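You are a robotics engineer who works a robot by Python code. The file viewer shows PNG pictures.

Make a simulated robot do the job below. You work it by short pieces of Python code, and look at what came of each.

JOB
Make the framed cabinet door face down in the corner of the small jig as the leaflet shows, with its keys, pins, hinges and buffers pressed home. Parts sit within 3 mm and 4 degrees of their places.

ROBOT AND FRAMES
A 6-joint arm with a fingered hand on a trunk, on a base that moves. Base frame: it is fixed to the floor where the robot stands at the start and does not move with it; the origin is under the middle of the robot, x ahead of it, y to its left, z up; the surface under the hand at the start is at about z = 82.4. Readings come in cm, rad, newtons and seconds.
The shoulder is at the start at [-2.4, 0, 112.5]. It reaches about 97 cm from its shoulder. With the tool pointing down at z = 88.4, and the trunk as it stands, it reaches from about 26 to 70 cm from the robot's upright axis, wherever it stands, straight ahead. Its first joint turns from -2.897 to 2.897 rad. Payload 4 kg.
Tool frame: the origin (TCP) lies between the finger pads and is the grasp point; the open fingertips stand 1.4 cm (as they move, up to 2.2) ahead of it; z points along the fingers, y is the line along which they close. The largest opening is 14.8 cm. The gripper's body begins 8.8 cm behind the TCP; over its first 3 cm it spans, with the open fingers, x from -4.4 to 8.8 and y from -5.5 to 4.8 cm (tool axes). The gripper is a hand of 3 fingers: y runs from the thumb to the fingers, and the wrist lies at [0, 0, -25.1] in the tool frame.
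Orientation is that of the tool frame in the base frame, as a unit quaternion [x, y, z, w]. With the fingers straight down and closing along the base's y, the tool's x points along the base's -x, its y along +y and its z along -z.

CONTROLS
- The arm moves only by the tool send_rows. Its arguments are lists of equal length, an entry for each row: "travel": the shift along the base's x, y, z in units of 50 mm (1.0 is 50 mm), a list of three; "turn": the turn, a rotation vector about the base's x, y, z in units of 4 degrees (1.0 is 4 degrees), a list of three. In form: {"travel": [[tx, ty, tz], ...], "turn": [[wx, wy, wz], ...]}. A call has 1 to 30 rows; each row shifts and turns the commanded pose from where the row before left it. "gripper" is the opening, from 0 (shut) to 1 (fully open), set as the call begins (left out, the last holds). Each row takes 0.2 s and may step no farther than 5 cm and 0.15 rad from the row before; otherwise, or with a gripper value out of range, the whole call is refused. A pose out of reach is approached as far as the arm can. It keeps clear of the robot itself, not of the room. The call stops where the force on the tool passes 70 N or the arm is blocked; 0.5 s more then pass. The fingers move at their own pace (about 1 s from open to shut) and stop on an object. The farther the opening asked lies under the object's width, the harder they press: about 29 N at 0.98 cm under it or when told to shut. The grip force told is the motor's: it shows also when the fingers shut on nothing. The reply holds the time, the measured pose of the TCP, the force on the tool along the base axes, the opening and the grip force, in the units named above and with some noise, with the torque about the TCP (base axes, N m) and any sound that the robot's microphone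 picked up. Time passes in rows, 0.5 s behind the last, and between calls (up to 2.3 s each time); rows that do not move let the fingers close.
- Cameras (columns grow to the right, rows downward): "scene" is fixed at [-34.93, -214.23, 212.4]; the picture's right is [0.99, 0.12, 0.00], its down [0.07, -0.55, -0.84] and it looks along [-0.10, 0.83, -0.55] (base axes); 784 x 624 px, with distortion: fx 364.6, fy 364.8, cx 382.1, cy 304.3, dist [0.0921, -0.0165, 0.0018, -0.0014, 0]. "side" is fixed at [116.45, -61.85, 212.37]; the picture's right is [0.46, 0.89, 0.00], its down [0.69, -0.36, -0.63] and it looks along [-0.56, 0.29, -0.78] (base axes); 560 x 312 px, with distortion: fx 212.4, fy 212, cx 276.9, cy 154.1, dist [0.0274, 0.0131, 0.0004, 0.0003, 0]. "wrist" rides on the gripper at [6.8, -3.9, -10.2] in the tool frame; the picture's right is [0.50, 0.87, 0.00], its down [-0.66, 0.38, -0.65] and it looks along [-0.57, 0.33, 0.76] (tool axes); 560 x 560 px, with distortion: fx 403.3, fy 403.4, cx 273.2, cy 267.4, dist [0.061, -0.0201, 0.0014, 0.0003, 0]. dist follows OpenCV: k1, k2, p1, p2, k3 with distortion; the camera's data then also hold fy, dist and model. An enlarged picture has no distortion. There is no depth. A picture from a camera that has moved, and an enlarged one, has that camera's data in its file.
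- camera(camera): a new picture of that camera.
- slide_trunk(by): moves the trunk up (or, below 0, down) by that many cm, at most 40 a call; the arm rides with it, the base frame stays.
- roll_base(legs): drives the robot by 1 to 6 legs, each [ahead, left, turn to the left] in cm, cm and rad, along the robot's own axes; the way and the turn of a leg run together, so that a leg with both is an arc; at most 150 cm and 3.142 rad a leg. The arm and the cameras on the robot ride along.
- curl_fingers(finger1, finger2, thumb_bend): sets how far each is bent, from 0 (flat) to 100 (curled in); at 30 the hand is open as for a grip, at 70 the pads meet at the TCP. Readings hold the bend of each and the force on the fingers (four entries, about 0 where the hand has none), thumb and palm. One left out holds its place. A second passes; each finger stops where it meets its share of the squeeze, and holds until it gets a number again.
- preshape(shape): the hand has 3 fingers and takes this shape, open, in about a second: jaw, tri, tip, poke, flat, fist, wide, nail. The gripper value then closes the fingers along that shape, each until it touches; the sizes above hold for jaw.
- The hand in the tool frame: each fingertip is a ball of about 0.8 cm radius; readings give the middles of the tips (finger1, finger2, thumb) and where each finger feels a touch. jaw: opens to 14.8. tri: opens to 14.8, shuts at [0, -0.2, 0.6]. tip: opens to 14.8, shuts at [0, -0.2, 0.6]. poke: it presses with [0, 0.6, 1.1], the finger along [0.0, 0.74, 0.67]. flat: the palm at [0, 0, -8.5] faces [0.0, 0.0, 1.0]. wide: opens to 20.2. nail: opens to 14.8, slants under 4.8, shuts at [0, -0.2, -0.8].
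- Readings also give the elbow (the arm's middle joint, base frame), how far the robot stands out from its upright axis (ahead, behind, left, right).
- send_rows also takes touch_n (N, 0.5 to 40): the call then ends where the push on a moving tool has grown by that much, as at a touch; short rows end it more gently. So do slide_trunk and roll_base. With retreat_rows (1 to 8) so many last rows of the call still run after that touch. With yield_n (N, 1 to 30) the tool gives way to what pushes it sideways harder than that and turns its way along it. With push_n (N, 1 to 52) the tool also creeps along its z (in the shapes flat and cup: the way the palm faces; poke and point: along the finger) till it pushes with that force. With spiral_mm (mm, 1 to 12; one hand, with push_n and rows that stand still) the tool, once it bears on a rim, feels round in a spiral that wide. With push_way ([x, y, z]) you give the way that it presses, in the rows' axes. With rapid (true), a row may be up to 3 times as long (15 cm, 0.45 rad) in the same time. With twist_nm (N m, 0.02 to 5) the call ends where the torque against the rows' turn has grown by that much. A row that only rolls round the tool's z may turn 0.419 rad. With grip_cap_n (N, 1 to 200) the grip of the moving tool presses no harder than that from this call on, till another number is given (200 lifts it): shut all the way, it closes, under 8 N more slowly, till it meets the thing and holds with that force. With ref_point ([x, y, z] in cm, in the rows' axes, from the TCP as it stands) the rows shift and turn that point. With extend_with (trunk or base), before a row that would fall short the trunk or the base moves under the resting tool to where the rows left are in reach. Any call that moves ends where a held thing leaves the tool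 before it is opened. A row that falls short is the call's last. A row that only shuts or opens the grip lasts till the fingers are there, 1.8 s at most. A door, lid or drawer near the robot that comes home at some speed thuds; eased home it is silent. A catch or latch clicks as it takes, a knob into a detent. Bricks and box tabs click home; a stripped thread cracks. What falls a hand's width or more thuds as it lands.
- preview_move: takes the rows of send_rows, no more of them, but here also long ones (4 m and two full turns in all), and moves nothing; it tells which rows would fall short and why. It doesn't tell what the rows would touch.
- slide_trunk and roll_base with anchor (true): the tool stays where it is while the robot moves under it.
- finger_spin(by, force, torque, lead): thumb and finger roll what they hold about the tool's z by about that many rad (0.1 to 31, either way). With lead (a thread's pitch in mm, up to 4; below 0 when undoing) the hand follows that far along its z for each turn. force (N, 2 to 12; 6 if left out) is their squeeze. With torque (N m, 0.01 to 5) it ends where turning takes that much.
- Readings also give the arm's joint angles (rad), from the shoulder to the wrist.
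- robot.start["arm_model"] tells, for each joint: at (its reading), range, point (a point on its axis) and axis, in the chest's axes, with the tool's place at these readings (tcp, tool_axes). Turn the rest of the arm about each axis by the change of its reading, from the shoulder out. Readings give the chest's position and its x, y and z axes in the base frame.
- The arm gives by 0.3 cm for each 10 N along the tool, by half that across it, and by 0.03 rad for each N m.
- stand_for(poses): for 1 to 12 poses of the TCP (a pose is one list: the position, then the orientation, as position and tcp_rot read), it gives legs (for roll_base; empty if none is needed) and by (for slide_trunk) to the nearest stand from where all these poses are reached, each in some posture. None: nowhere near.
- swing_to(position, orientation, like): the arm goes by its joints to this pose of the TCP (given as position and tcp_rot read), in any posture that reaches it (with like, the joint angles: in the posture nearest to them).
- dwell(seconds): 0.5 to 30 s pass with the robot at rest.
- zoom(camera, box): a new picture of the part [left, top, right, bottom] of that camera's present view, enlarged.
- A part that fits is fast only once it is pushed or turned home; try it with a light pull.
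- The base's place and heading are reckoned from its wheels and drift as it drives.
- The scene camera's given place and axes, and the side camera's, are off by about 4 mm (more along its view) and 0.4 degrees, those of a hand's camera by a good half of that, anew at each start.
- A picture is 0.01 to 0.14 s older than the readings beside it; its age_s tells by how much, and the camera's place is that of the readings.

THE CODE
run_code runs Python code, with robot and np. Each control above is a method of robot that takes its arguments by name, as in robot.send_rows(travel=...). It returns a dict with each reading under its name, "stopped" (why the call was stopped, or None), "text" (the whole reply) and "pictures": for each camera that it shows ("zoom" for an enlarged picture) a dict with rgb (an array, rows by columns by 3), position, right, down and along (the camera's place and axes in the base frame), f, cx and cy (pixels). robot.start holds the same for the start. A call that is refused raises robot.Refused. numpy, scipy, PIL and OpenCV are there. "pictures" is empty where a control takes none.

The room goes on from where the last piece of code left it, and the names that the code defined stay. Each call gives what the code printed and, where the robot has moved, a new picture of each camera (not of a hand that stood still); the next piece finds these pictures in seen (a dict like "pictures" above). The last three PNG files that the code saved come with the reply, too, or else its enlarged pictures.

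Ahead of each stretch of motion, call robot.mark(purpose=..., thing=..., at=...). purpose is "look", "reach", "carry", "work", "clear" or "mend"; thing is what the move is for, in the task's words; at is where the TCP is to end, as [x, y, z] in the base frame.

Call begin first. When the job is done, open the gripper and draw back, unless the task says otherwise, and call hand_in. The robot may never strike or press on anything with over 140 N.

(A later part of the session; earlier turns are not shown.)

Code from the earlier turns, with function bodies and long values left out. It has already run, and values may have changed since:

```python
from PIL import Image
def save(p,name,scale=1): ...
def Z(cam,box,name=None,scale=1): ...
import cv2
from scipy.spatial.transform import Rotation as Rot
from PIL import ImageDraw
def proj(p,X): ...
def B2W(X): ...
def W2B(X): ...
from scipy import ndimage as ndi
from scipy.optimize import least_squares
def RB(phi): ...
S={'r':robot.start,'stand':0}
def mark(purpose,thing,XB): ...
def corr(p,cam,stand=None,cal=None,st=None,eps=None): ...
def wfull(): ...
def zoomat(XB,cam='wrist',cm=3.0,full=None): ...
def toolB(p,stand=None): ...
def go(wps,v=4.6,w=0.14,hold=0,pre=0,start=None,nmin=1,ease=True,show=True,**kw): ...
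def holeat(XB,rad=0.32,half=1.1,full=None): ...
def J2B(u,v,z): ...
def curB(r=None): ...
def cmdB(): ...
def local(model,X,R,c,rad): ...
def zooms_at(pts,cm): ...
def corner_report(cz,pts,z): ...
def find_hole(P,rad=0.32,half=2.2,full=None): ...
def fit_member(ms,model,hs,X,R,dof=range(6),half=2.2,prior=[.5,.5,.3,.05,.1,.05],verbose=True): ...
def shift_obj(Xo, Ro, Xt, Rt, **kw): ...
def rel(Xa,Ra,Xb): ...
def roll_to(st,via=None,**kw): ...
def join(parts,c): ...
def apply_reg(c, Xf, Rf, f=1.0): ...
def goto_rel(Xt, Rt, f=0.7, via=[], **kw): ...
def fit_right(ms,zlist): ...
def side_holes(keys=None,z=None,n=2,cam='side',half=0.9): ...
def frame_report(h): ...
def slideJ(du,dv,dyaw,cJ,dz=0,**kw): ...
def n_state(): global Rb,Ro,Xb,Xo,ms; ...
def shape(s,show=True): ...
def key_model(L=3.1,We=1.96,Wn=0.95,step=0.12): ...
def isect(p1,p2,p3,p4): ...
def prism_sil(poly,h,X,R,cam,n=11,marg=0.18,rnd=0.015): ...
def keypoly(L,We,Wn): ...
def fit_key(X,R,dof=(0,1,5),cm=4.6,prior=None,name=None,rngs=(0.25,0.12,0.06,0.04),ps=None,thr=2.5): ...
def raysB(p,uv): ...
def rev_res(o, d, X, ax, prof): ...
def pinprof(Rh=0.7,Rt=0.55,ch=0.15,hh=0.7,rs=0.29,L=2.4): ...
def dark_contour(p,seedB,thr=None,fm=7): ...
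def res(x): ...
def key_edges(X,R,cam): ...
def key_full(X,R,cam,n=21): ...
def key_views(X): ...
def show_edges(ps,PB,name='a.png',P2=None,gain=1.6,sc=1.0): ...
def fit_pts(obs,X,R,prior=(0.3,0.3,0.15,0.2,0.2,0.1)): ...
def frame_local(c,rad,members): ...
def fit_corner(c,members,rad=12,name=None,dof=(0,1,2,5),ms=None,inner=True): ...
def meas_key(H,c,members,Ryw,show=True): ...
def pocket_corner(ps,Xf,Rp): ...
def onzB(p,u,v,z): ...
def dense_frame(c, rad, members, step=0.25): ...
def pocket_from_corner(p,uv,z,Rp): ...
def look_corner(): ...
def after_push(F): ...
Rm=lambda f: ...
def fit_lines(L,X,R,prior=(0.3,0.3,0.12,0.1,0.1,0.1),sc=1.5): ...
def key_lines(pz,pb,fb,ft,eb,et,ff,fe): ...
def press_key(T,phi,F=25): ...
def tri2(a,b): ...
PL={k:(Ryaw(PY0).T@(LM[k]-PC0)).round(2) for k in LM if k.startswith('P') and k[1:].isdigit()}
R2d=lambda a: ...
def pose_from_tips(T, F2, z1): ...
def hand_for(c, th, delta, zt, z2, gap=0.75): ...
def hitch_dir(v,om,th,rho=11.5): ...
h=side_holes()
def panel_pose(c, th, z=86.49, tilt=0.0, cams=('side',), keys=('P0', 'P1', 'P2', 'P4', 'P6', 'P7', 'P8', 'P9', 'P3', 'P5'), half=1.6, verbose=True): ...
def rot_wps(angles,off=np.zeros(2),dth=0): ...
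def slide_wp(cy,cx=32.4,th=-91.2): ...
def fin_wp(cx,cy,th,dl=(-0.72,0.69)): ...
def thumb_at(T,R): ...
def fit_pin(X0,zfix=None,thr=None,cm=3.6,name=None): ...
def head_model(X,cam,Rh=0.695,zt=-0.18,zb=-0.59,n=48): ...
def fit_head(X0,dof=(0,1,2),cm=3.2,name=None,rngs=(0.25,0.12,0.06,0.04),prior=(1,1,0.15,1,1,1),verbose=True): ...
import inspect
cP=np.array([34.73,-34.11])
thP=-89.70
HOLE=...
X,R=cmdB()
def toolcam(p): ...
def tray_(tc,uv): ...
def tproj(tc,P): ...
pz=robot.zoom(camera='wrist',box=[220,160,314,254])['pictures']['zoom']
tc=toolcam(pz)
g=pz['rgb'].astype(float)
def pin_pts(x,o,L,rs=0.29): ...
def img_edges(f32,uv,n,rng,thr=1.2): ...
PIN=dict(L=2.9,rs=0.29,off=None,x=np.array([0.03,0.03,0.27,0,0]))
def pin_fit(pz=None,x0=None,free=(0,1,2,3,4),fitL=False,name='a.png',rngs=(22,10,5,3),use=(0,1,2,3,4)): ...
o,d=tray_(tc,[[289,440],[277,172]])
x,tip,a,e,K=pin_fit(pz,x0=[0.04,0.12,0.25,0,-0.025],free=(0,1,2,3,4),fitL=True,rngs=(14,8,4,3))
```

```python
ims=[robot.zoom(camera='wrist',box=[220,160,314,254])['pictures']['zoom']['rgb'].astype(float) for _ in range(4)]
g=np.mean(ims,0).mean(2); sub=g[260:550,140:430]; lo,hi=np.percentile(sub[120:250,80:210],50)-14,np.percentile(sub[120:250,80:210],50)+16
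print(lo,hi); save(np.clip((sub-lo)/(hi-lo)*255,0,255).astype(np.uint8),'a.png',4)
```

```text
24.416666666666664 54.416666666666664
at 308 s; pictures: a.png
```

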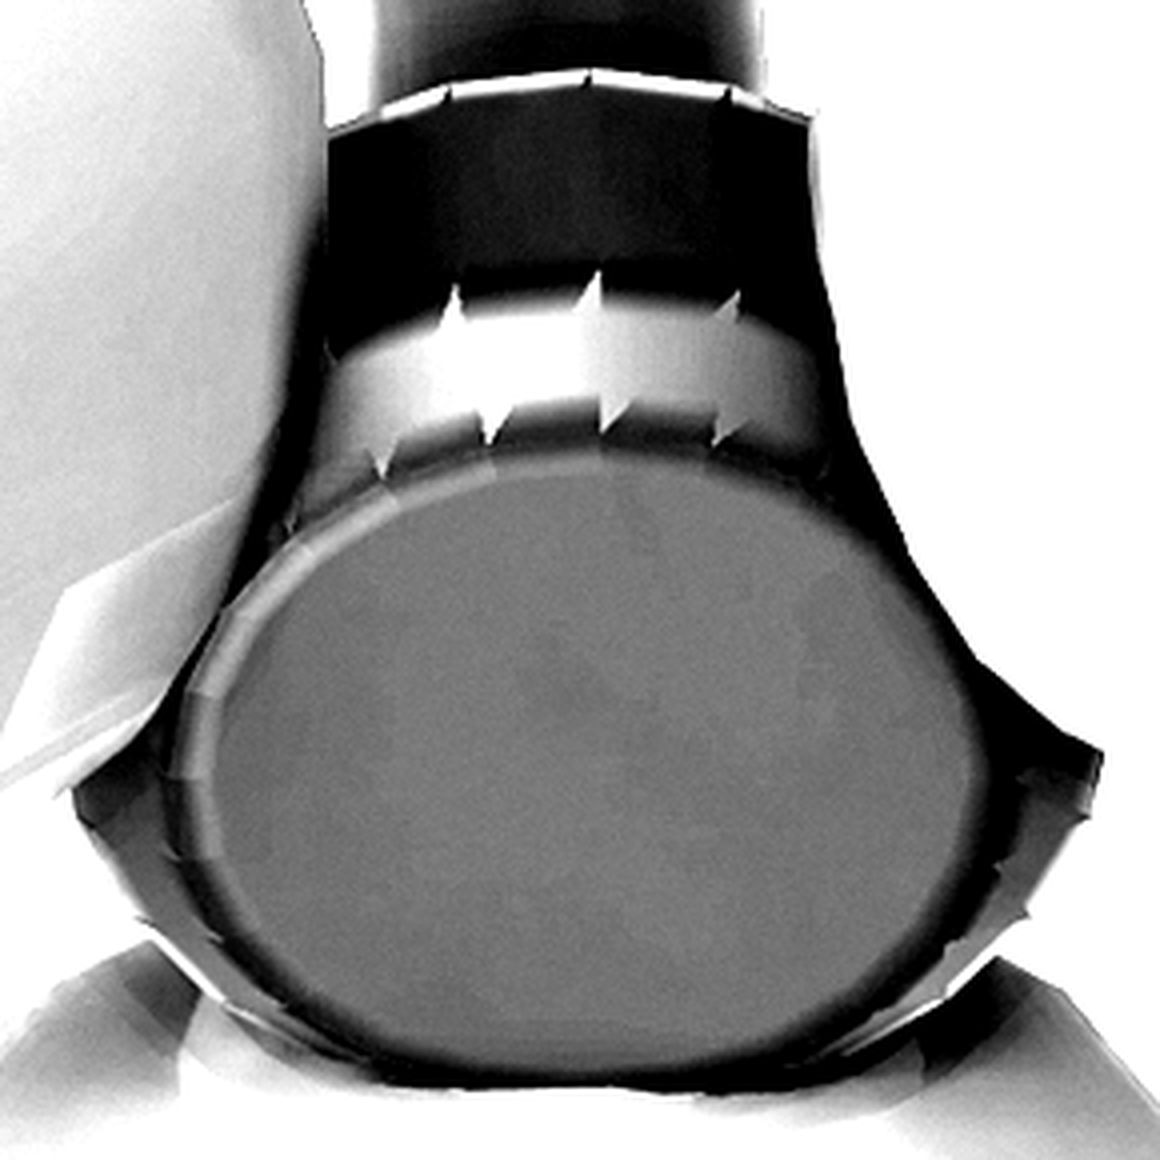

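```python
V=[(3,0,602,433),(3,-1,489,446),(3,-2,383,477),(3,-3,289,537),(3,1,714,445),(3,-7,178,858),(3,-8,222,940),(3,-9,288,1008),(3,6,1018,778),(3,7,998,868),(3,8,945,950),
(2,0,599,271),(2,-1,456,286),(2,-2,329,335),(2,1,739,291),(2,-7,92,824),(2,-8,148,920),(2,-9,225,1003),(2,7,1090,817),(2,8,1025,915),(2,9,945,997),(1,0,590,71),(1,-1,449,88),(1,1,730,87)]
V=np.array(V,float); uvV=(V[:,2:]+0.5)/4-0.5+[140,260]
def vm(x,sg=1):
    X=x[:3]; a=np.r_[x[3],x[4],1.0]; a/=np.linalg.norm(a); e1=tc[0]-X; e1-=a*(e1@a); e1/=np.linalg.norm(e1); e2=np.cross(a,e1)
    t=x[5]+np.radians(15)*V[:,1]*sg; r=np.choose(V[:,0].astype(int)-1,[0.7,0.7,x[6]]); s=np.choose(V[:,0].astype(int)-1,[x[8],x[7],0])
    return X+s[:,None]*a+r[:,None]*(np.cos(t)[:,None]*e1+np.sin(t)[:,None]*e2)
for sg in (1,-1):
    s=least_squares(lambda x:(tproj(tc,vm(x,sg))-uvV).ravel(),[0.05,0.1,0.25,0,0,0,0.56,0.17,0.6],loss='soft_l1'); print(sg,s.cost,s.x.round(3),np.degrees(s.x[3:5]).round(1)); print(s.fun.reshape(-1,2).round(1).T)
    print(np.sqrt(np.diag(np.linalg.inv(s.jac.T@s.jac))).round(3))
```

```text
1 14.132763499496946 [-0.132  0.219  0.386 -0.001 -0.04   0.049  0.563  0.151  0.622] [-0.  -2.3]
[[-0.4 -0.5 -0.4  0.5 -0.2  1.2  1.   1.2 -0.4 -0.2  1.5  0.1  0.7 -0.3
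   0.1 -1.6 -2.2 -0.7 -0.6  1.2 -0.3  0.2  1.2 -0.8]
 [-0.5 -0.8  0.4 -0.6 -0.4  2.   1.5  1.4  0.3 -0.5 -1.1  1.   1.1 -0.1
  -0.  -1.6 -0.9 -0.9  0.2  0.2  0.5  0.2 -0.3  0.1]]
[0.033 0.019 0.051 0.008 0.007 0.01  0.003 0.006 0.013]
-1 1658.1988803927607 [-4.17947102e+07  2.29316456e+07  6.46706216e+07  2.74420733e+07
 -1.56417305e+07 -1.20000000e-02 -3.58980128e+06 -4.60177587e+05
  6.73567171e+06] [ 1.57231498e+09 -8.96205140e+08]
[[-1.300e+00 -1.000e-01  9.000e-01  2.200e+00 -2.400e+00 -1.800e+00
  -3.000e+00 -2.900e+00  1.200e+00  3.200e+00  6.100e+00 -1.700e+00
   3.400e+01  6.580e+01 -3.670e+01  1.250e+02  1.110e+02  9.180e+01
  -1.245e+02 -1.082e+02 -8.820e+01  1.000e-01  3.540e+01 -3.490e+01]
 [ 2.380e+01  2.240e+01  2.050e+01  1.500e+01  2.300e+01 -4.400e+00
  -9.000e+00 -1.200e+01  2.000e-01 -5.600e+00 -1.030e+01  1.374e+02
   1.336e+02  1.214e+02  1.324e+02 -9.000e-01 -2.490e+01 -4.560e+01
   9.000e-01 -2.360e+01 -4.410e+01  3.600e+00 -7.000e-01 -4.000e-01]]
code179:10: RuntimeWarning: invalid value encountered in sqrt
  print(np.sqrt(np.diag(np.linalg.inv(s.jac.T@s.jac))).round(3))
[ nan  nan  nan  nan  nan 0.01  nan  nan  nan]
at 308 s; pictures: none, as the robot has not moved
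```

```python
def pin_pts(x,o,L,rs=0.29):
    X=x[:3]; a=np.r_[x[3],x[4],1.0]; a/=np.linalg.norm(a); e1=o-X; e1-=a*(e1@a); dist=np.linalg.norm(e1); e1/=dist; e2=np.cross(a,e1)
    P=[];T=[];K=[]
    def ring(s,r,ts,k):
        for t in np.radians(ts):
            P.append(X+s*a+r*(np.cos(t)*e1+np.sin(t)*e2)); T.append(-np.sin(t)*e1+np.cos(t)*e2); K.append(k)
    ring(L,rs,np.linspace(-75,75,21),0)
    for sg in (-1,1):
        t=np.arccos(rs/dist)*sg
        for s in np.linspace(1.65,L-0.1,10): P.append(X+s*a+rs*(np.cos(t)*e1+np.sin(t)*e2)); T.append(a*sg); K.append(1)
    ring(0.605,0.692,np.r_[np.linspace(-22,22,10)],2)
    ring(0.15,0.692,np.r_[np.linspace(106,124,7),-np.linspace(106,124,7)],3)
    ring(0.0,0.56,np.linspace(165,195,8),4)
    return np.array(P),np.array(T),np.array(K)
src=inspect.getsource(pin_fit).replace("(z-x00)[:3]/0.15]","(z-x00)[:3]/np.array(sd)]").replace("use=(0,1,2,3,4))","use=(0,1,2,3,4),sd=(0.02,0.02,0.2))")
exec(src)
PIN['L']=2.8; PIN['rs']=0.297
x,tip,a,e,K=pin_fit(pz,x0=[-0.07,0.185,0.3,0,-0.04],free=(0,1,2,3,4),fitL=False,rngs=(10,6,4,3))
print(e.round(1))
```

```text
head [-0.032  0.16   0.24 ] tilt deg [-0.9 -1.8] L 2.800 rs 0.297 tip [-0.074  0.072  3.038] res [0.14, 0.19, 0.2, 0.53, 1.36]
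[-0.3 -0.  -0.4 -0.1  0.1 -0.   0.   0.5 -0.1  0.1  0.4  0.   0.1  0.3
 -0.1 -0.2  0.2 -0.4 -0.3 -0.1 -0.5 -0.   0.1  0.2  0.3  0.1  0.2  0.3
  0.2  0.3  0.3 -0.1 -0.   0.1  0.1  0.2  0.2  0.3  0.3  0.2  0.3  0.1
  0.2 -0.7  0.1  0.2 -0.7  0.1  0.2 -0.6  2.3 -0.8 -0.4  0.4  1.1  0.7
  0.1 -0.  -0.2  0.6  1.4  1.1 -0.2  2.1 -0.3 -0.2  1.9  2.9 -0.3 -0.8
  0.7  3.2  2.9]
at 308 s; pictures: a.png
```

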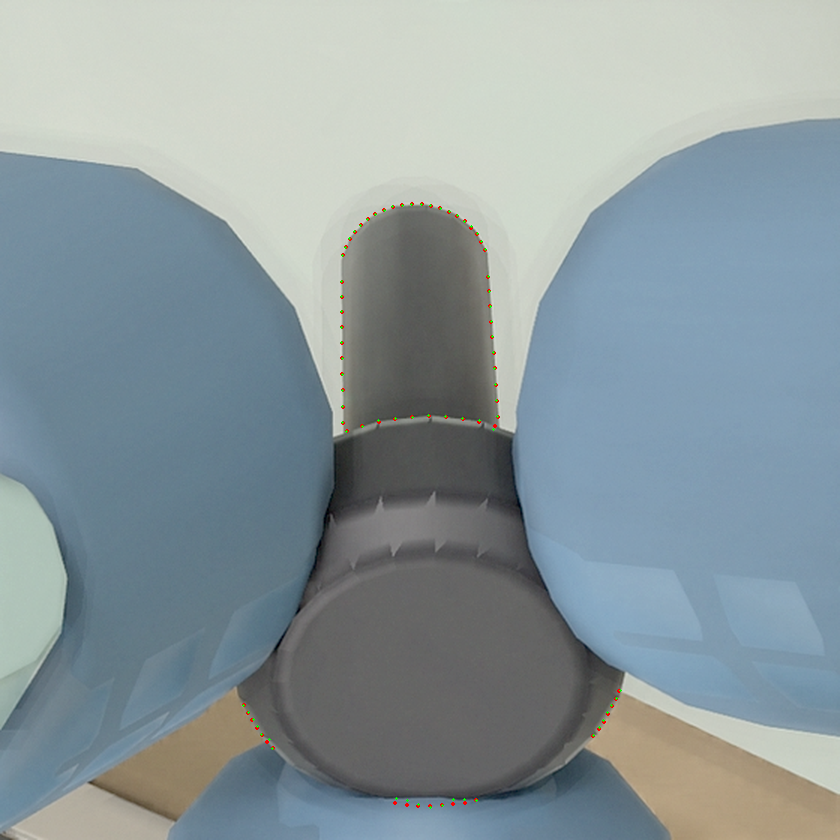

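```python
def align(R,a):
    v=R@a; w=np.cross(v,[0,0,-1.]); return Rot.from_rotvec(w/max(np.linalg.norm(w),1e-9)*np.arcsin(np.linalg.norm(w))).as_matrix()@R
PIN['x']=x[:5].copy(); PIN['c0']=x[:2]-np.mean(S['r']['fingertips'],0)[:2]
a_=np.r_[-0.008,-0.033,1]; a_/=np.linalg.norm(a_)
Rt=align(RB(0),a_); H=HOLE['Lb']; Xt=H+[0,0,1.15]-Rt@tip
print(Xt)
mark('carry','pin',Xt-[0,0,2.7])
go([(Xt,Rt)],v=3.5)
x,tip,a,e,K=pin_fit(use=(0,1,2,3),name=None)
p=Z('wrist',[220,120,314,214],'a.png',1.5); h=holeat(H); print(h[:2]); X,R=curB(); print('tip',(X+R@tip).round(3),'axis',(R@a).round(3))
```

```text
[ 30.46736927 -16.84181445  89.68449172]
t 309.7 stop None | B [ 30.27 -17.13  89.62] phi 0.06 zax [ 0.026  0.002 -1.   ]  err [-0.2  -0.29 -0.06] [-6.1  7.3  1. ] F [ 1.1  0.6 -0.3] T [ 0.01 -0.02 -0.03] w 0.91 gf 6.2
   tips [[1.17, 0.65, 0.59], [-1.07, 0.61, 0.52], [-0.03, -1.18, 0.58]] ff [7.6, 5.4, 0.0, 0.1, 7.8, 0.1] bend [67.0, 68.0, 68.0] q [-0.328, 0.368, 0.0, 2.168, -0.11, 0.457, 0.426]
   >> touch: [[0.69, 0.26, 0.58], [-0.59, 0.21, 0.47], [0.06, -0.66, 0.61]]
head [-0.025  0.157  0.226] tilt deg [-0.9 -1.7] L 2.800 rs 0.297 tip [-0.071  0.075  3.025] res [0.19, 0.1, 0.24, 0.26, None]
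Traceback (most recent call last):
  File "code181", line 10, in <module>
    p=Z('wrist',[220,120,314,214],'a.png',1.5); h=holeat(H); print(h[:2]); X,R=curB(); print('tip',(X+R@tip).round(3),'axis',(R@a).round(3))
                                                                   ~^^^^
TypeError: 'NoneType' object is not subscriptable
at 310 s; pictures: scene, wrist, side, a.png
```

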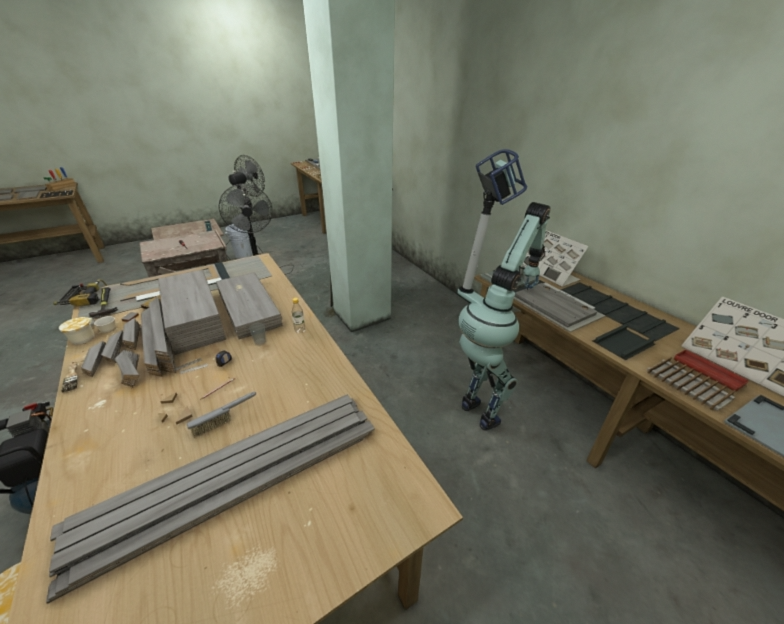

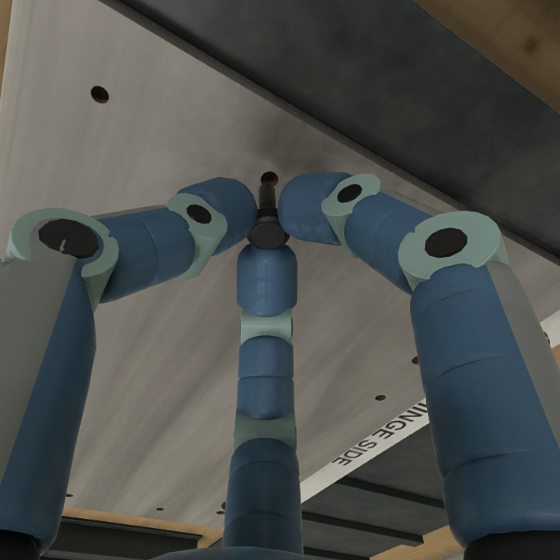

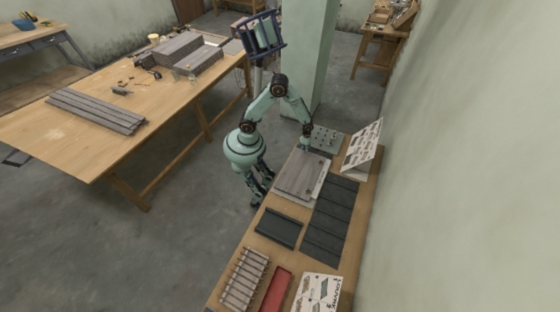

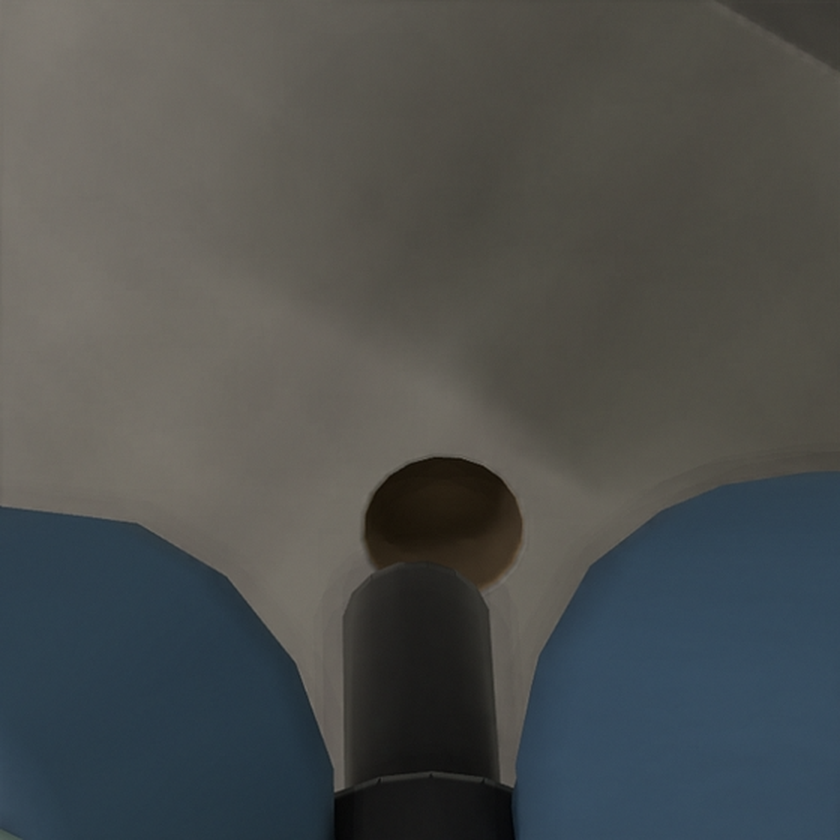

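```python
def rim_fit(p,XB,r=0.34,arc=115,rngs=(0.25,0.1,0.05,0.03),fitr=True,name=None,sign=1,thr=1.5):
    # dark round hole at known height; p: raw zoom. uses the half of the rim towards the camera
    q=corr(p,'wrist'); g=cv2.GaussianBlur(p['rgb'].astype(np.float32),(0,0),0.8); g=g[...,2]*0.6+g[...,1]*0.4; c=np.r_[XB[:2],r]; z=XB[2]; cam=W2B(q['position'])
    t=np.arctan2(*(cam-XB)[[1,0]])+np.radians(np.linspace(-arc,arc,47)); N=np.c_[np.cos(t),np.sin(t),0*t]
    for rng in rngs:
        ts=np.linspace(-rng,rng,61); P=np.r_[c[:2],z]+(c[2]+ts)[None,:,None]*N[:,None,:]; uv=proj(q,B2W(P)).astype(np.float32)
        V=cv2.remap(g,uv[...,0],uv[...,1],cv2.INTER_LINEAR,borderMode=cv2.BORDER_REPLICATE); st=ts[1]-ts[0]
        d=sign*np.gradient(ndi.gaussian_filter1d(V,max(0.7,0.005/st),axis=1,mode='nearest'),axis=1)/st/150; k=d[:,1:-1].argmax(1)+1; i=np.arange(len(k)); ok=d[i,k]>thr
        o=np.clip(0.5*(d[i,k-1]-d[i,k+1])/(d[i,k-1]-2*d[i,k]+d[i,k+1]-1e-9),-1,1); Q=(c[:2]+(c[2]+ts[k]+o*st)[:,None]*N[:,:2])[ok]
        if ok.sum()<8: print('no rim'); return None
        f=lambda y:(np.linalg.norm(Q-y[:2],axis=1)-(y[2] if fitr and rng<0.12 else r))/max(0.004,rng/12)
        s=least_squares(f,c,loss='cauchy'); c=s.x if fitr and rng<0.12 else np.r_[s.x[:2],r]; e=s.fun*max(0.004,rng/12)
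    print('rim',c.round(3),'n',ok.sum(),'inl',(abs(e)<0.012).sum())
    if name:
        im=Image.fromarray(np.clip((p['rgb']/255)**0.6*330,0,255).astype(np.uint8)).resize((840,840),Image.LANCZOS); dr=ImageDraw.Draw(im); tt=np.linspace(0,2*np.pi,40)
        for u,v in (proj(q,B2W(np.c_[c[0]+c[2]*np.cos(tt),c[1]+c[2]*np.sin(tt),0*tt+z]))+0.5)*1.5-0.5: dr.ellipse([u-1,v-1,u+1,v+1],fill=(255,0,0))
        im.save(name)
    return np.r_[c[:2],z],c[2]
X,R=curB(); T=X+R@tip; print('tip',T.round(3),'axis',(R@a).round(3))
p=Z('wrist',[220,140,314,234]); h0=onzB(corr(p,'wrist'),295,228,85.5); print(h0)
hc,hr=rim_fit(p,h0,name='a.png'); print((hc-T).round(3))
```

```text
tip [ 30.418 -17.199  86.6  ] axis [-0.003 -0.015 -1.   ]
[ 30.59260003 -17.24773686  85.5       ]
rim [ 30.613 -17.288   0.344] n 47 inl 47
[ 0.195 -0.089 -1.1  ]
at 310 s; pictures: a.png
```

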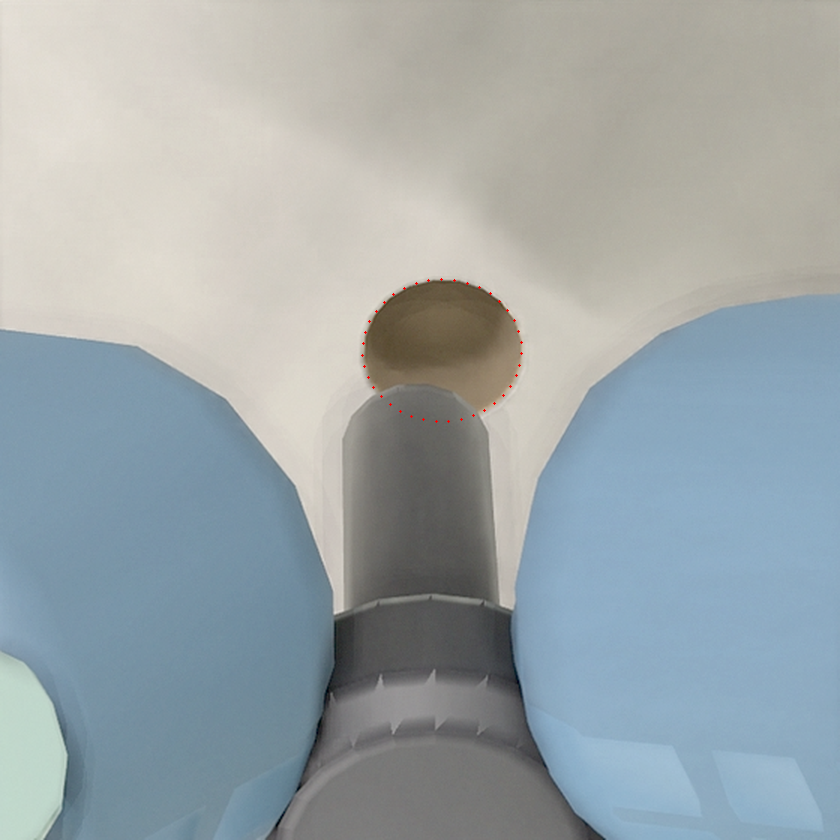

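```python
full=wfull(); obs={}
off=hc-HOLE['Lb']
for k in PL:
    P=np.r_[cP+R2d(thP)@PL[k][:2],85.5]+off
    if k=='P8': obs[k]=hc; continue
    h=holeat(P,rad=0.33 if k not in('P2','P9') else 0.28,full=full)
    if h is not None: obs[k]=h[0]; print(k,h[0].round(2),round(h[1],2),(h[0]-P).round(2))
cam=W2B(corr(full,'wrist')['position'])
def fitplane(obs,cam,z0=85.5):
    ks=list(obs); D=np.array([obs[k]-cam for k in ks]); A=np.array([PL[k][:2] for k in ks]); dist=np.linalg.norm(D,axis=1)
    def f(y):
        P=np.c_[y[:2]+A@R2d(y[2]).T,np.full(len(A),y[3])]-cam; return (np.cross(P/np.linalg.norm(P,axis=1,keepdims=True),D/dist[:,None])*1000).ravel()
    s=least_squares(f,np.r_[cP,thP,z0],loss='soft_l1'); print('plane',s.x.round(3),np.linalg.norm(s.fun.reshape(-1,3),axis=1).round(1)); return s.x
fitplane(obs,cam)
print(np.linalg.norm(obs['P9']-obs['P8']),cam)
```

```text
P0 [ 38.72 -51.72  85.5 ] 0.68 [-0.07  0.01  0.  ]
P5 [ 44.61 -27.43  85.5 ] 0.68 [-0.11  0.03  0.  ]
P6 [ 25.45 -26.85  85.5 ] 0.75 [0.83 0.7  0.  ]
P9 [ 24.25 -17.36  85.5 ] 0.55 [0.04 0.   0.  ]
plane [ 34.714 -34.568 -89.781  85.39 ] [ 1.9  0.5 39.5  0.3  0.9]
6.360220372090088 [ 26.57378478 -10.63694673  99.440757  ]
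at 310 s; pictures: 2067_zoom.png, 2068_zoom.png, 2069_zoom.png
```

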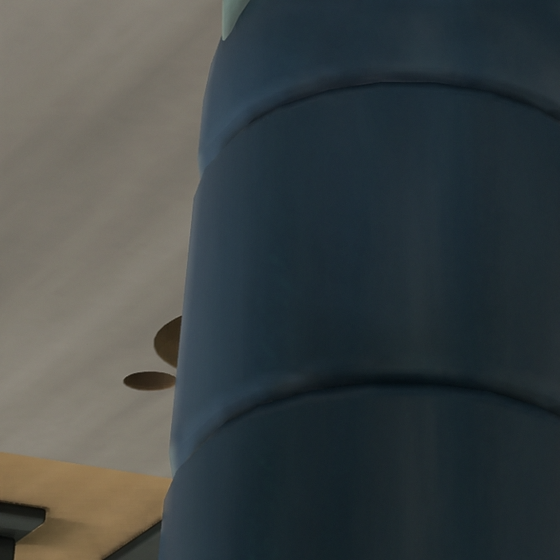

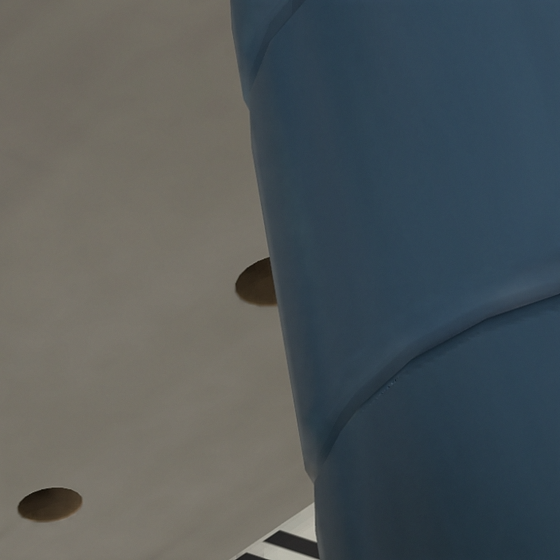

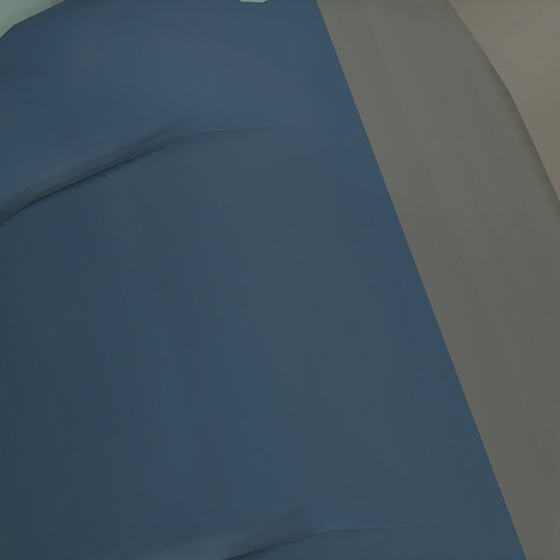

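```python
print(J2B(16.6,2.55,85.5),J2B(0,0,85.5))
panel_pose(cP,thP,z=85.5,keys=('P0','P1','P2','P3','P4','P5','P6','P9'))
p=Z('wrist',[0,0,200,200],'a.png',1.5); p=Z('wrist',[330,100,560,330],'b.png',1.5)
p=zoomat(np.array([40,-18,85.]),cam='side',cm=22); save(p,'c.png',2)
```

```text
[ 30.65262071 -16.92765613  85.5       ] [ 47.23937697 -14.29288542  85.5       ]
panel [ 34.73 -34.11 -89.7 ] n 8 res [0.01 0.01 0.04 0.01 0.01 0.03 0.01 0.01]
at 310 s; pictures: a.png, b.png, c.png
```

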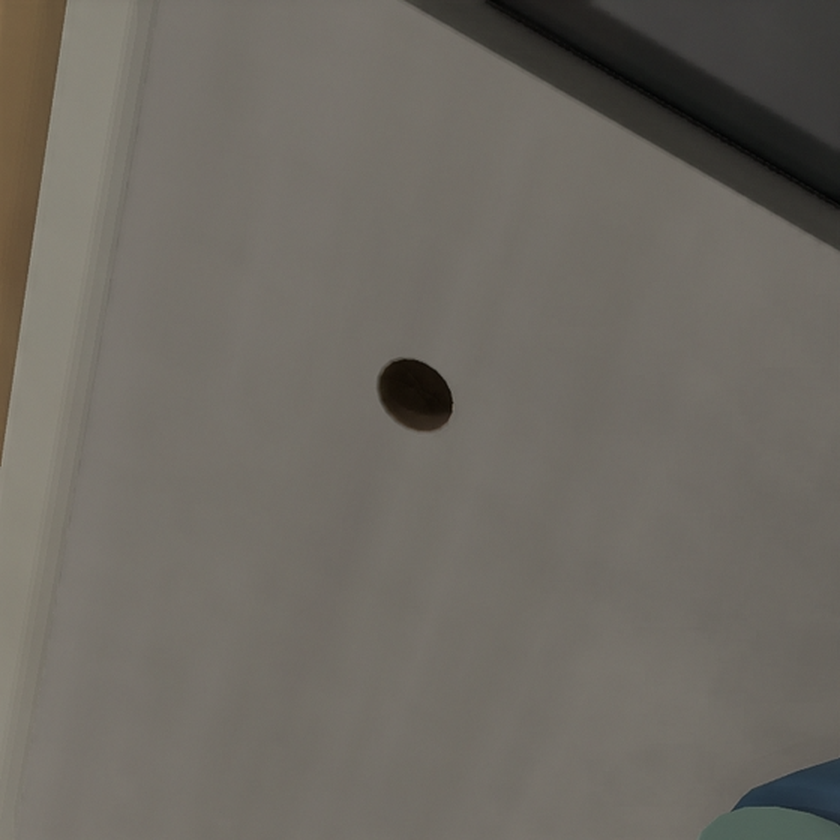

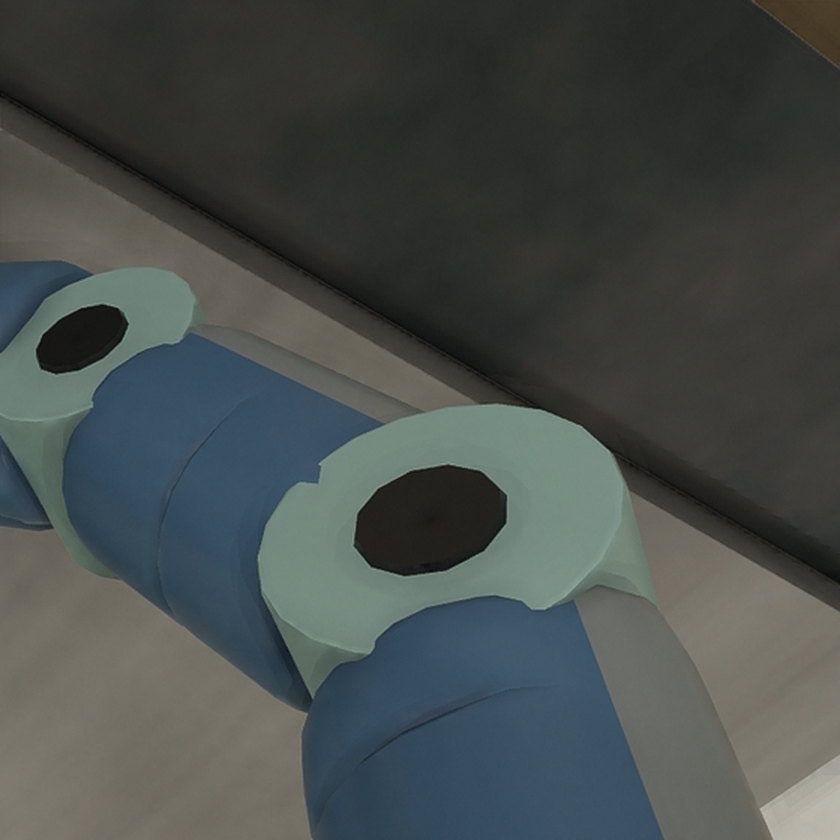

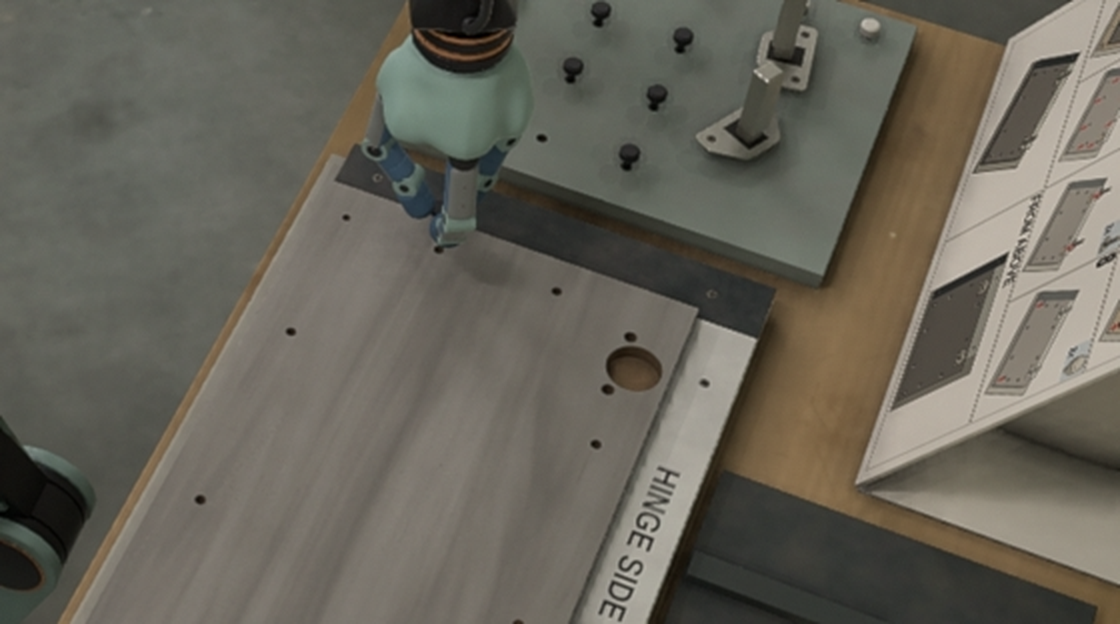

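```python
ZP=85.46
def pin_look(Hg,name='a.png',arc=105,rngs=(0.2,0.1,0.05,0.03),refit=True):
    global tip,a
    if refit:
        x,tip,a,e,K=pin_fit(use=(0,1,2,3),name=None,rngs=(10,6,4,3)); PIN['x']=x[:5].copy()
    p=Z('wrist',[220,140,314,234]); X,R=toolB(p); T=X+R@tip
    r=rim_fit(p,np.r_[Hg[:2],ZP],r=0.344,fitr=False,name=name,arc=arc,rngs=rngs)
    if r is None: return None
    print('hole-tip',(r[0]-T).round(3),'axis',(R@a).round(3)); return r[0],T,R@a
def pin_move(hc,T,ax,h,kt=1.0,**kw):
    w=np.cross(ax,[0,0,-1.])*kt; D=Rot.from_rotvec(w).as_matrix()
    return shift_obj(T,np.eye(3),hc+[0,0,h],D,**kw)
hc,T,ax=pin_look(hc,name=None)
pin_move(hc,T,ax,0.4,v=0.4)
hc,T,ax=pin_look(hc,arc=80,rngs=(0.12,0.06,0.03))
```

```text
head [-0.025  0.157  0.227] tilt deg [-0.9 -1.7] L 2.800 rs 0.297 tip [-0.071  0.075  3.025] res [0.24, 0.1, 0.19, 0.26, None]
rim [ 30.624 -17.306   0.344] n 47 inl 47
hole-tip [ 0.206 -0.107 -1.139] axis [-0.003 -0.015 -1.   ]
t 310.7 stop None | B [ 30.57 -16.99  88.99] phi 0.00 zax [ 0.033  0.016 -0.999]  err [-0.1   0.    0.04] [-6.7  3.3  0.5] F [-0.6 -0.7  0. ] T [-0.01 -0.01  0.02] w 0.91 gf 7.0
   tips [[1.17, 0.65, 0.59], [-1.07, 0.61, 0.52], [-0.03, -1.18, 0.58]] ff [7.6, 5.3, 0.1, 0.0, 7.8, 0.0] bend [67.0, 68.0, 68.0] q [-0.318, 0.384, 0.0, 2.171, -0.089, 0.426, 0.398]
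   >> touch: [[0.74, 0.34, 0.58], [-0.64, 0.3, 0.47], [0.16, -0.67, 0.6]]
head [-0.032  0.158  0.237] tilt deg [-0.9 -1.6] L 2.800 rs 0.297 tip [-0.077  0.079  3.036] res [0.27, 0.11, 0.36, 0.44, None]
rim [ 30.672 -17.13    0.344] n 47 inl 46
hole-tip [-0.073 -0.11  -0.497] axis [ 0.005 -0.    -1.   ]
at 311 s; pictures: scene, wrist, side, a.png
```

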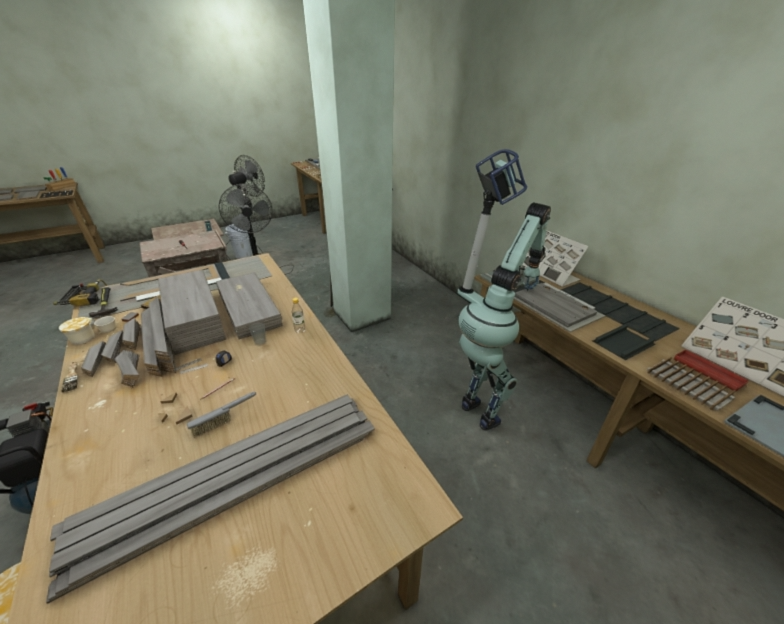

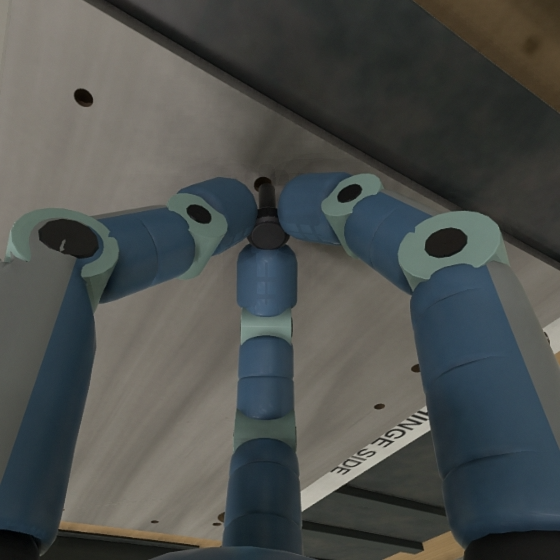

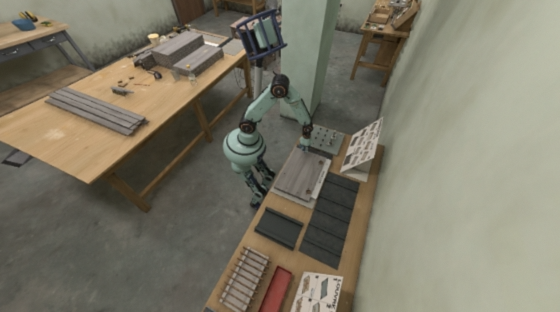

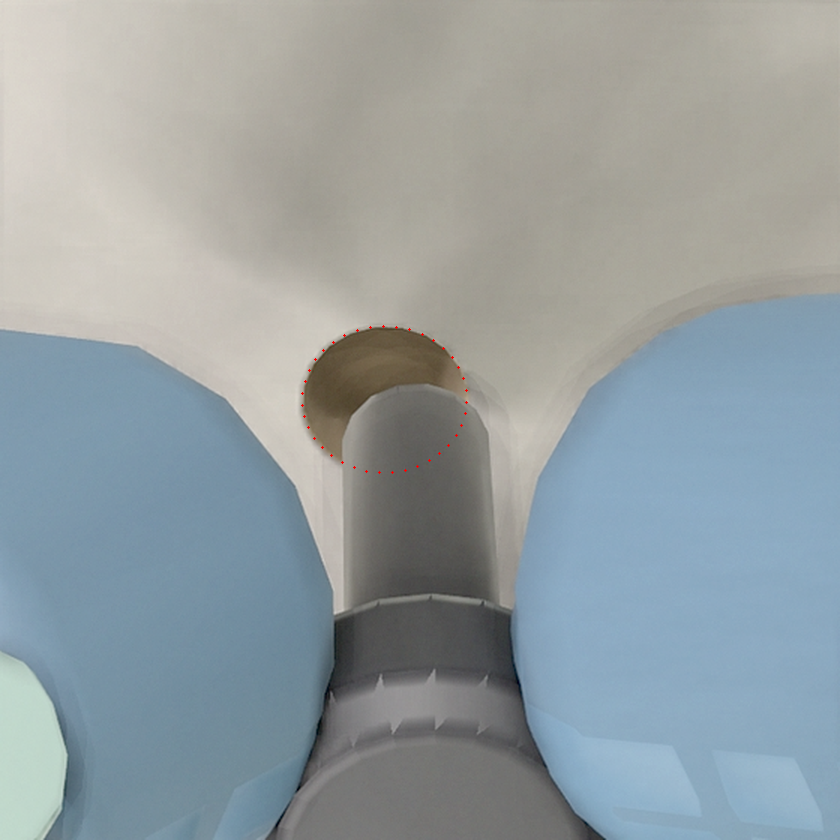

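```python
pin_move(hc,T,ax,0.15,kt=0,v=0.15,touch_n=2.0)
hc,T,ax=pin_look(hc,arc=70,rngs=(0.1,0.05,0.03),refit=False)
```

```text
t 311.7 stop None | B [ 30.42 -17.    88.67] phi 0.07 zax [ 0.034  0.016 -0.999]  err [-0.17  0.1   0.08] [-6.8  2.3  1.6] F [ 0.1 -0.1 -1.1] T [-0.03 -0.02  0.04] w 0.87 gf 6.8
   tips [[1.08, 0.59, 0.59], [-1.0, 0.5, 0.51], [-0.1, -1.25, 0.62]] ff [7.2, 5.6, 0.1, 0.0, 7.4, 0.0] bend [67.0, 68.0, 68.0] q [-0.318, 0.389, 0.0, 2.176, -0.093, 0.414, 0.401]
   >> touch: [[0.71, 0.32, 0.57], [-0.6, 0.24, 0.41], [0.14, -0.73, 0.6]]
rim [ 30.69  -17.082   0.344] n 47 inl 43
hole-tip [ 0.086 -0.051 -0.181] axis [ 0.006 -0.001 -1.   ]
at 312 s; pictures: scene, wrist, side, a.png
```

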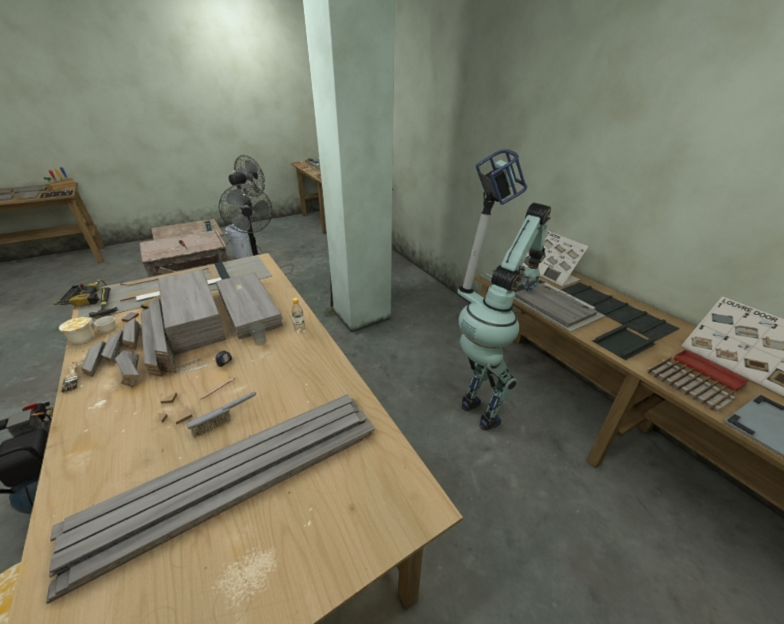

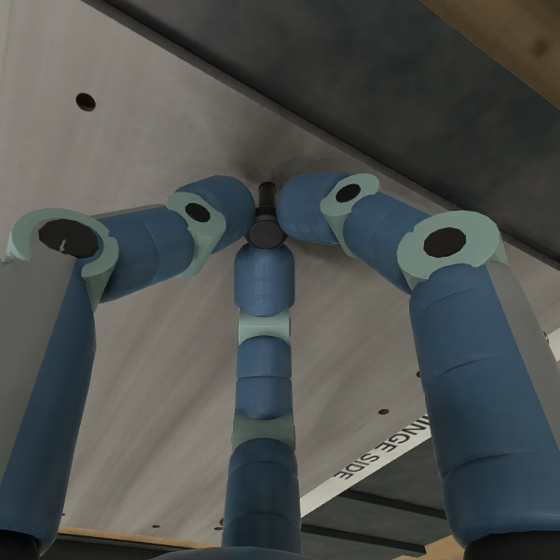

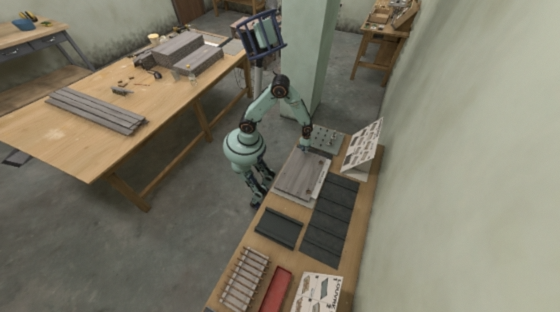

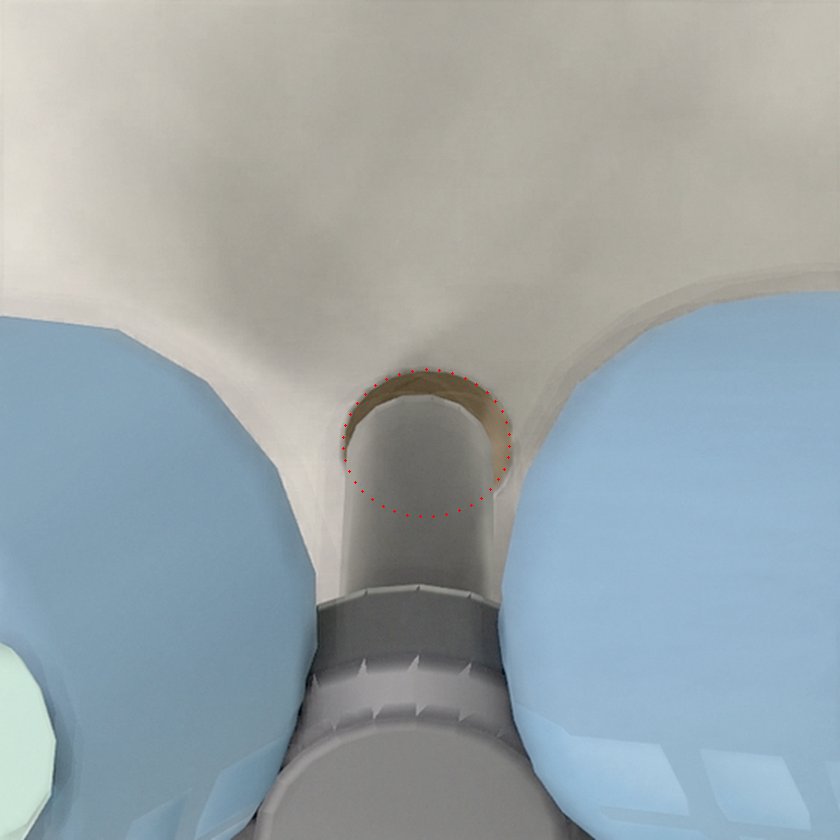

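```python
x,tip,a,e,K=pin_fit(use=(0,1,2,3),name='b.png',rngs=(14,8,4,3),x0=PIN['x']+[-0.04,-0.05,0,0,0.02],sd=(0.03,0.03,0.02))
X,R=curB(); print(hc-(X+R@tip),R@a)
r=robot.dwell(seconds=0.5) if False else None
print(S['r']['text'])
```

```text
head [-0.05   0.08   0.272] tilt deg [-1.7  1. ] L 2.800 rs 0.297 tip [-0.133  0.129  3.071] res [0.29, 0.39, 0.33, 0.37, None]
[ 0.03573287  0.00326002 -0.1472016 ] [ 0.05134806 -0.01364506 -0.99858759]
time_s: 311.7
position: [34.2, 4.62, 88.6]
tcp_rot: [0.445, 0.895, 0.018, 0.001]
force: [0.1, 0.0, -1.1]
ft_torque: [-0.01, -0.03, 0.04]
grip_width: 0.87
gripper_force: 6.8
shape: tip
bend: [67.0, 68.0, 68.0]
finger forces: [7.2, 5.6, 0.1, 0.0, 7.4, 0.0]
fingertips: [[1.08, 0.59, 0.59], [-1.0, 0.5, 0.51], [-0.1, -1.25, 0.62]]
touch: [[0.71, 0.32, 0.57], [-0.6, 0.24, 0.41], [0.14, -0.73, 0.6]]
joint angles: [-0.318, 0.389, 0.0, 2.176, -0.093, 0.414, 0.401]
elbow: [24.14, -12.25, 143.42]
joints allow a turn about the tool's z of: [2.618, -3.316]
trunk travel left (down, up): [-27.5, 4.2]
robot x, y, heading: [12.71, -27.88, 0.653]
stands out: [41.6, 27.8, 34.9, 26.0]
chest position: [8.39, -31.1, 112.95]
chest axes: [[0.7879, 0.6015, -0.1323], [-0.6068, 0.7949, 0.0], [0.1052, 0.0803, 0.9912]]
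at 312 s; pictures: b.png
```

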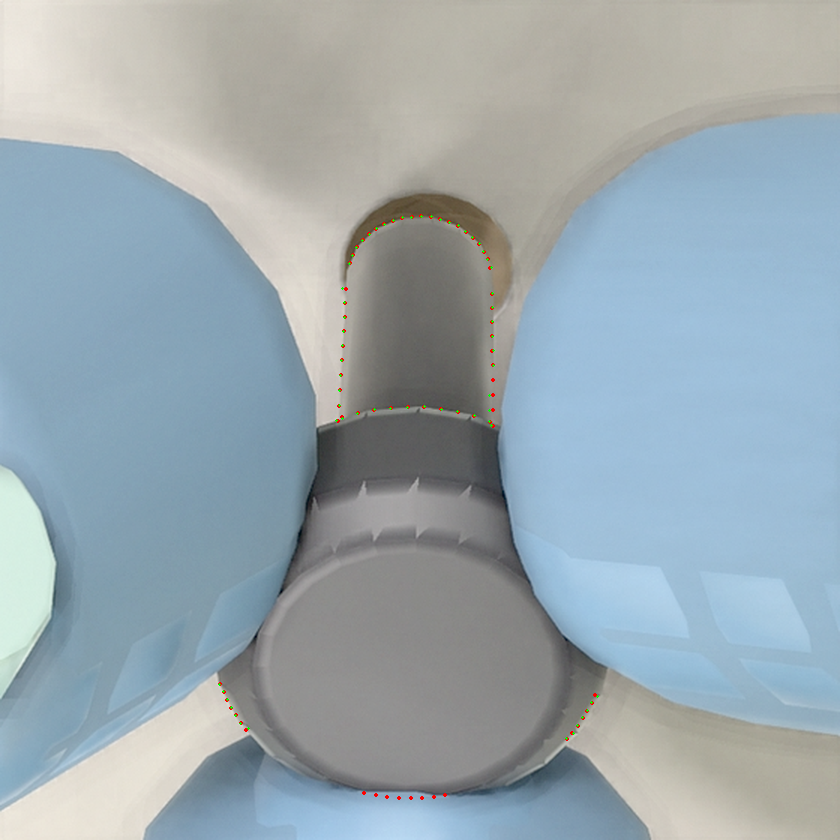

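```python
X,R=cmdB()
go([(X+[0.02,0,-0.35],R),(X+[0.14,-0.03,-0.75],R),(X+[0.16,-0.03,-1.2],R)],v=0.15,touch_n=3.0,ease=False)
p=Z('wrist',[220,160,314,254],'a.png',1.5)
```

```text
t 314.0 stop stopped in row 9: the force on the tool changed by as much as was asked; the commanded pose now lies on the row's line, as far along as the tool got | B [ 30.72 -17.15  87.86] phi -0.02 zax [ 0.032  0.016 -0.999]  F [-0.7  0.3  0.1] T [ 0.03  0.03 -0.02] w 0.86 gf 9.7
   tips [[1.08, 0.59, 0.59], [-1.04, 0.61, 0.46], [0.03, -1.15, 0.64]] ff [9.9, 7.5, 0.0, 0.0, 10.7, 0.0] bend [67.0, 69.0, 68.0] q [-0.312, 0.412, 0.0, 2.171, -0.093, 0.396, 0.396]
   >> touch: [[0.74, 0.36, 0.65], [-0.59, 0.26, 0.44], [0.07, -0.77, 0.6]]
   >> stopped in row 9: the force on the tool changed by as much as was asked; the commanded pose now lies on the row's line, as far along as the tool got
at 314 s; pictures: scene, wrist, side, a.png
```

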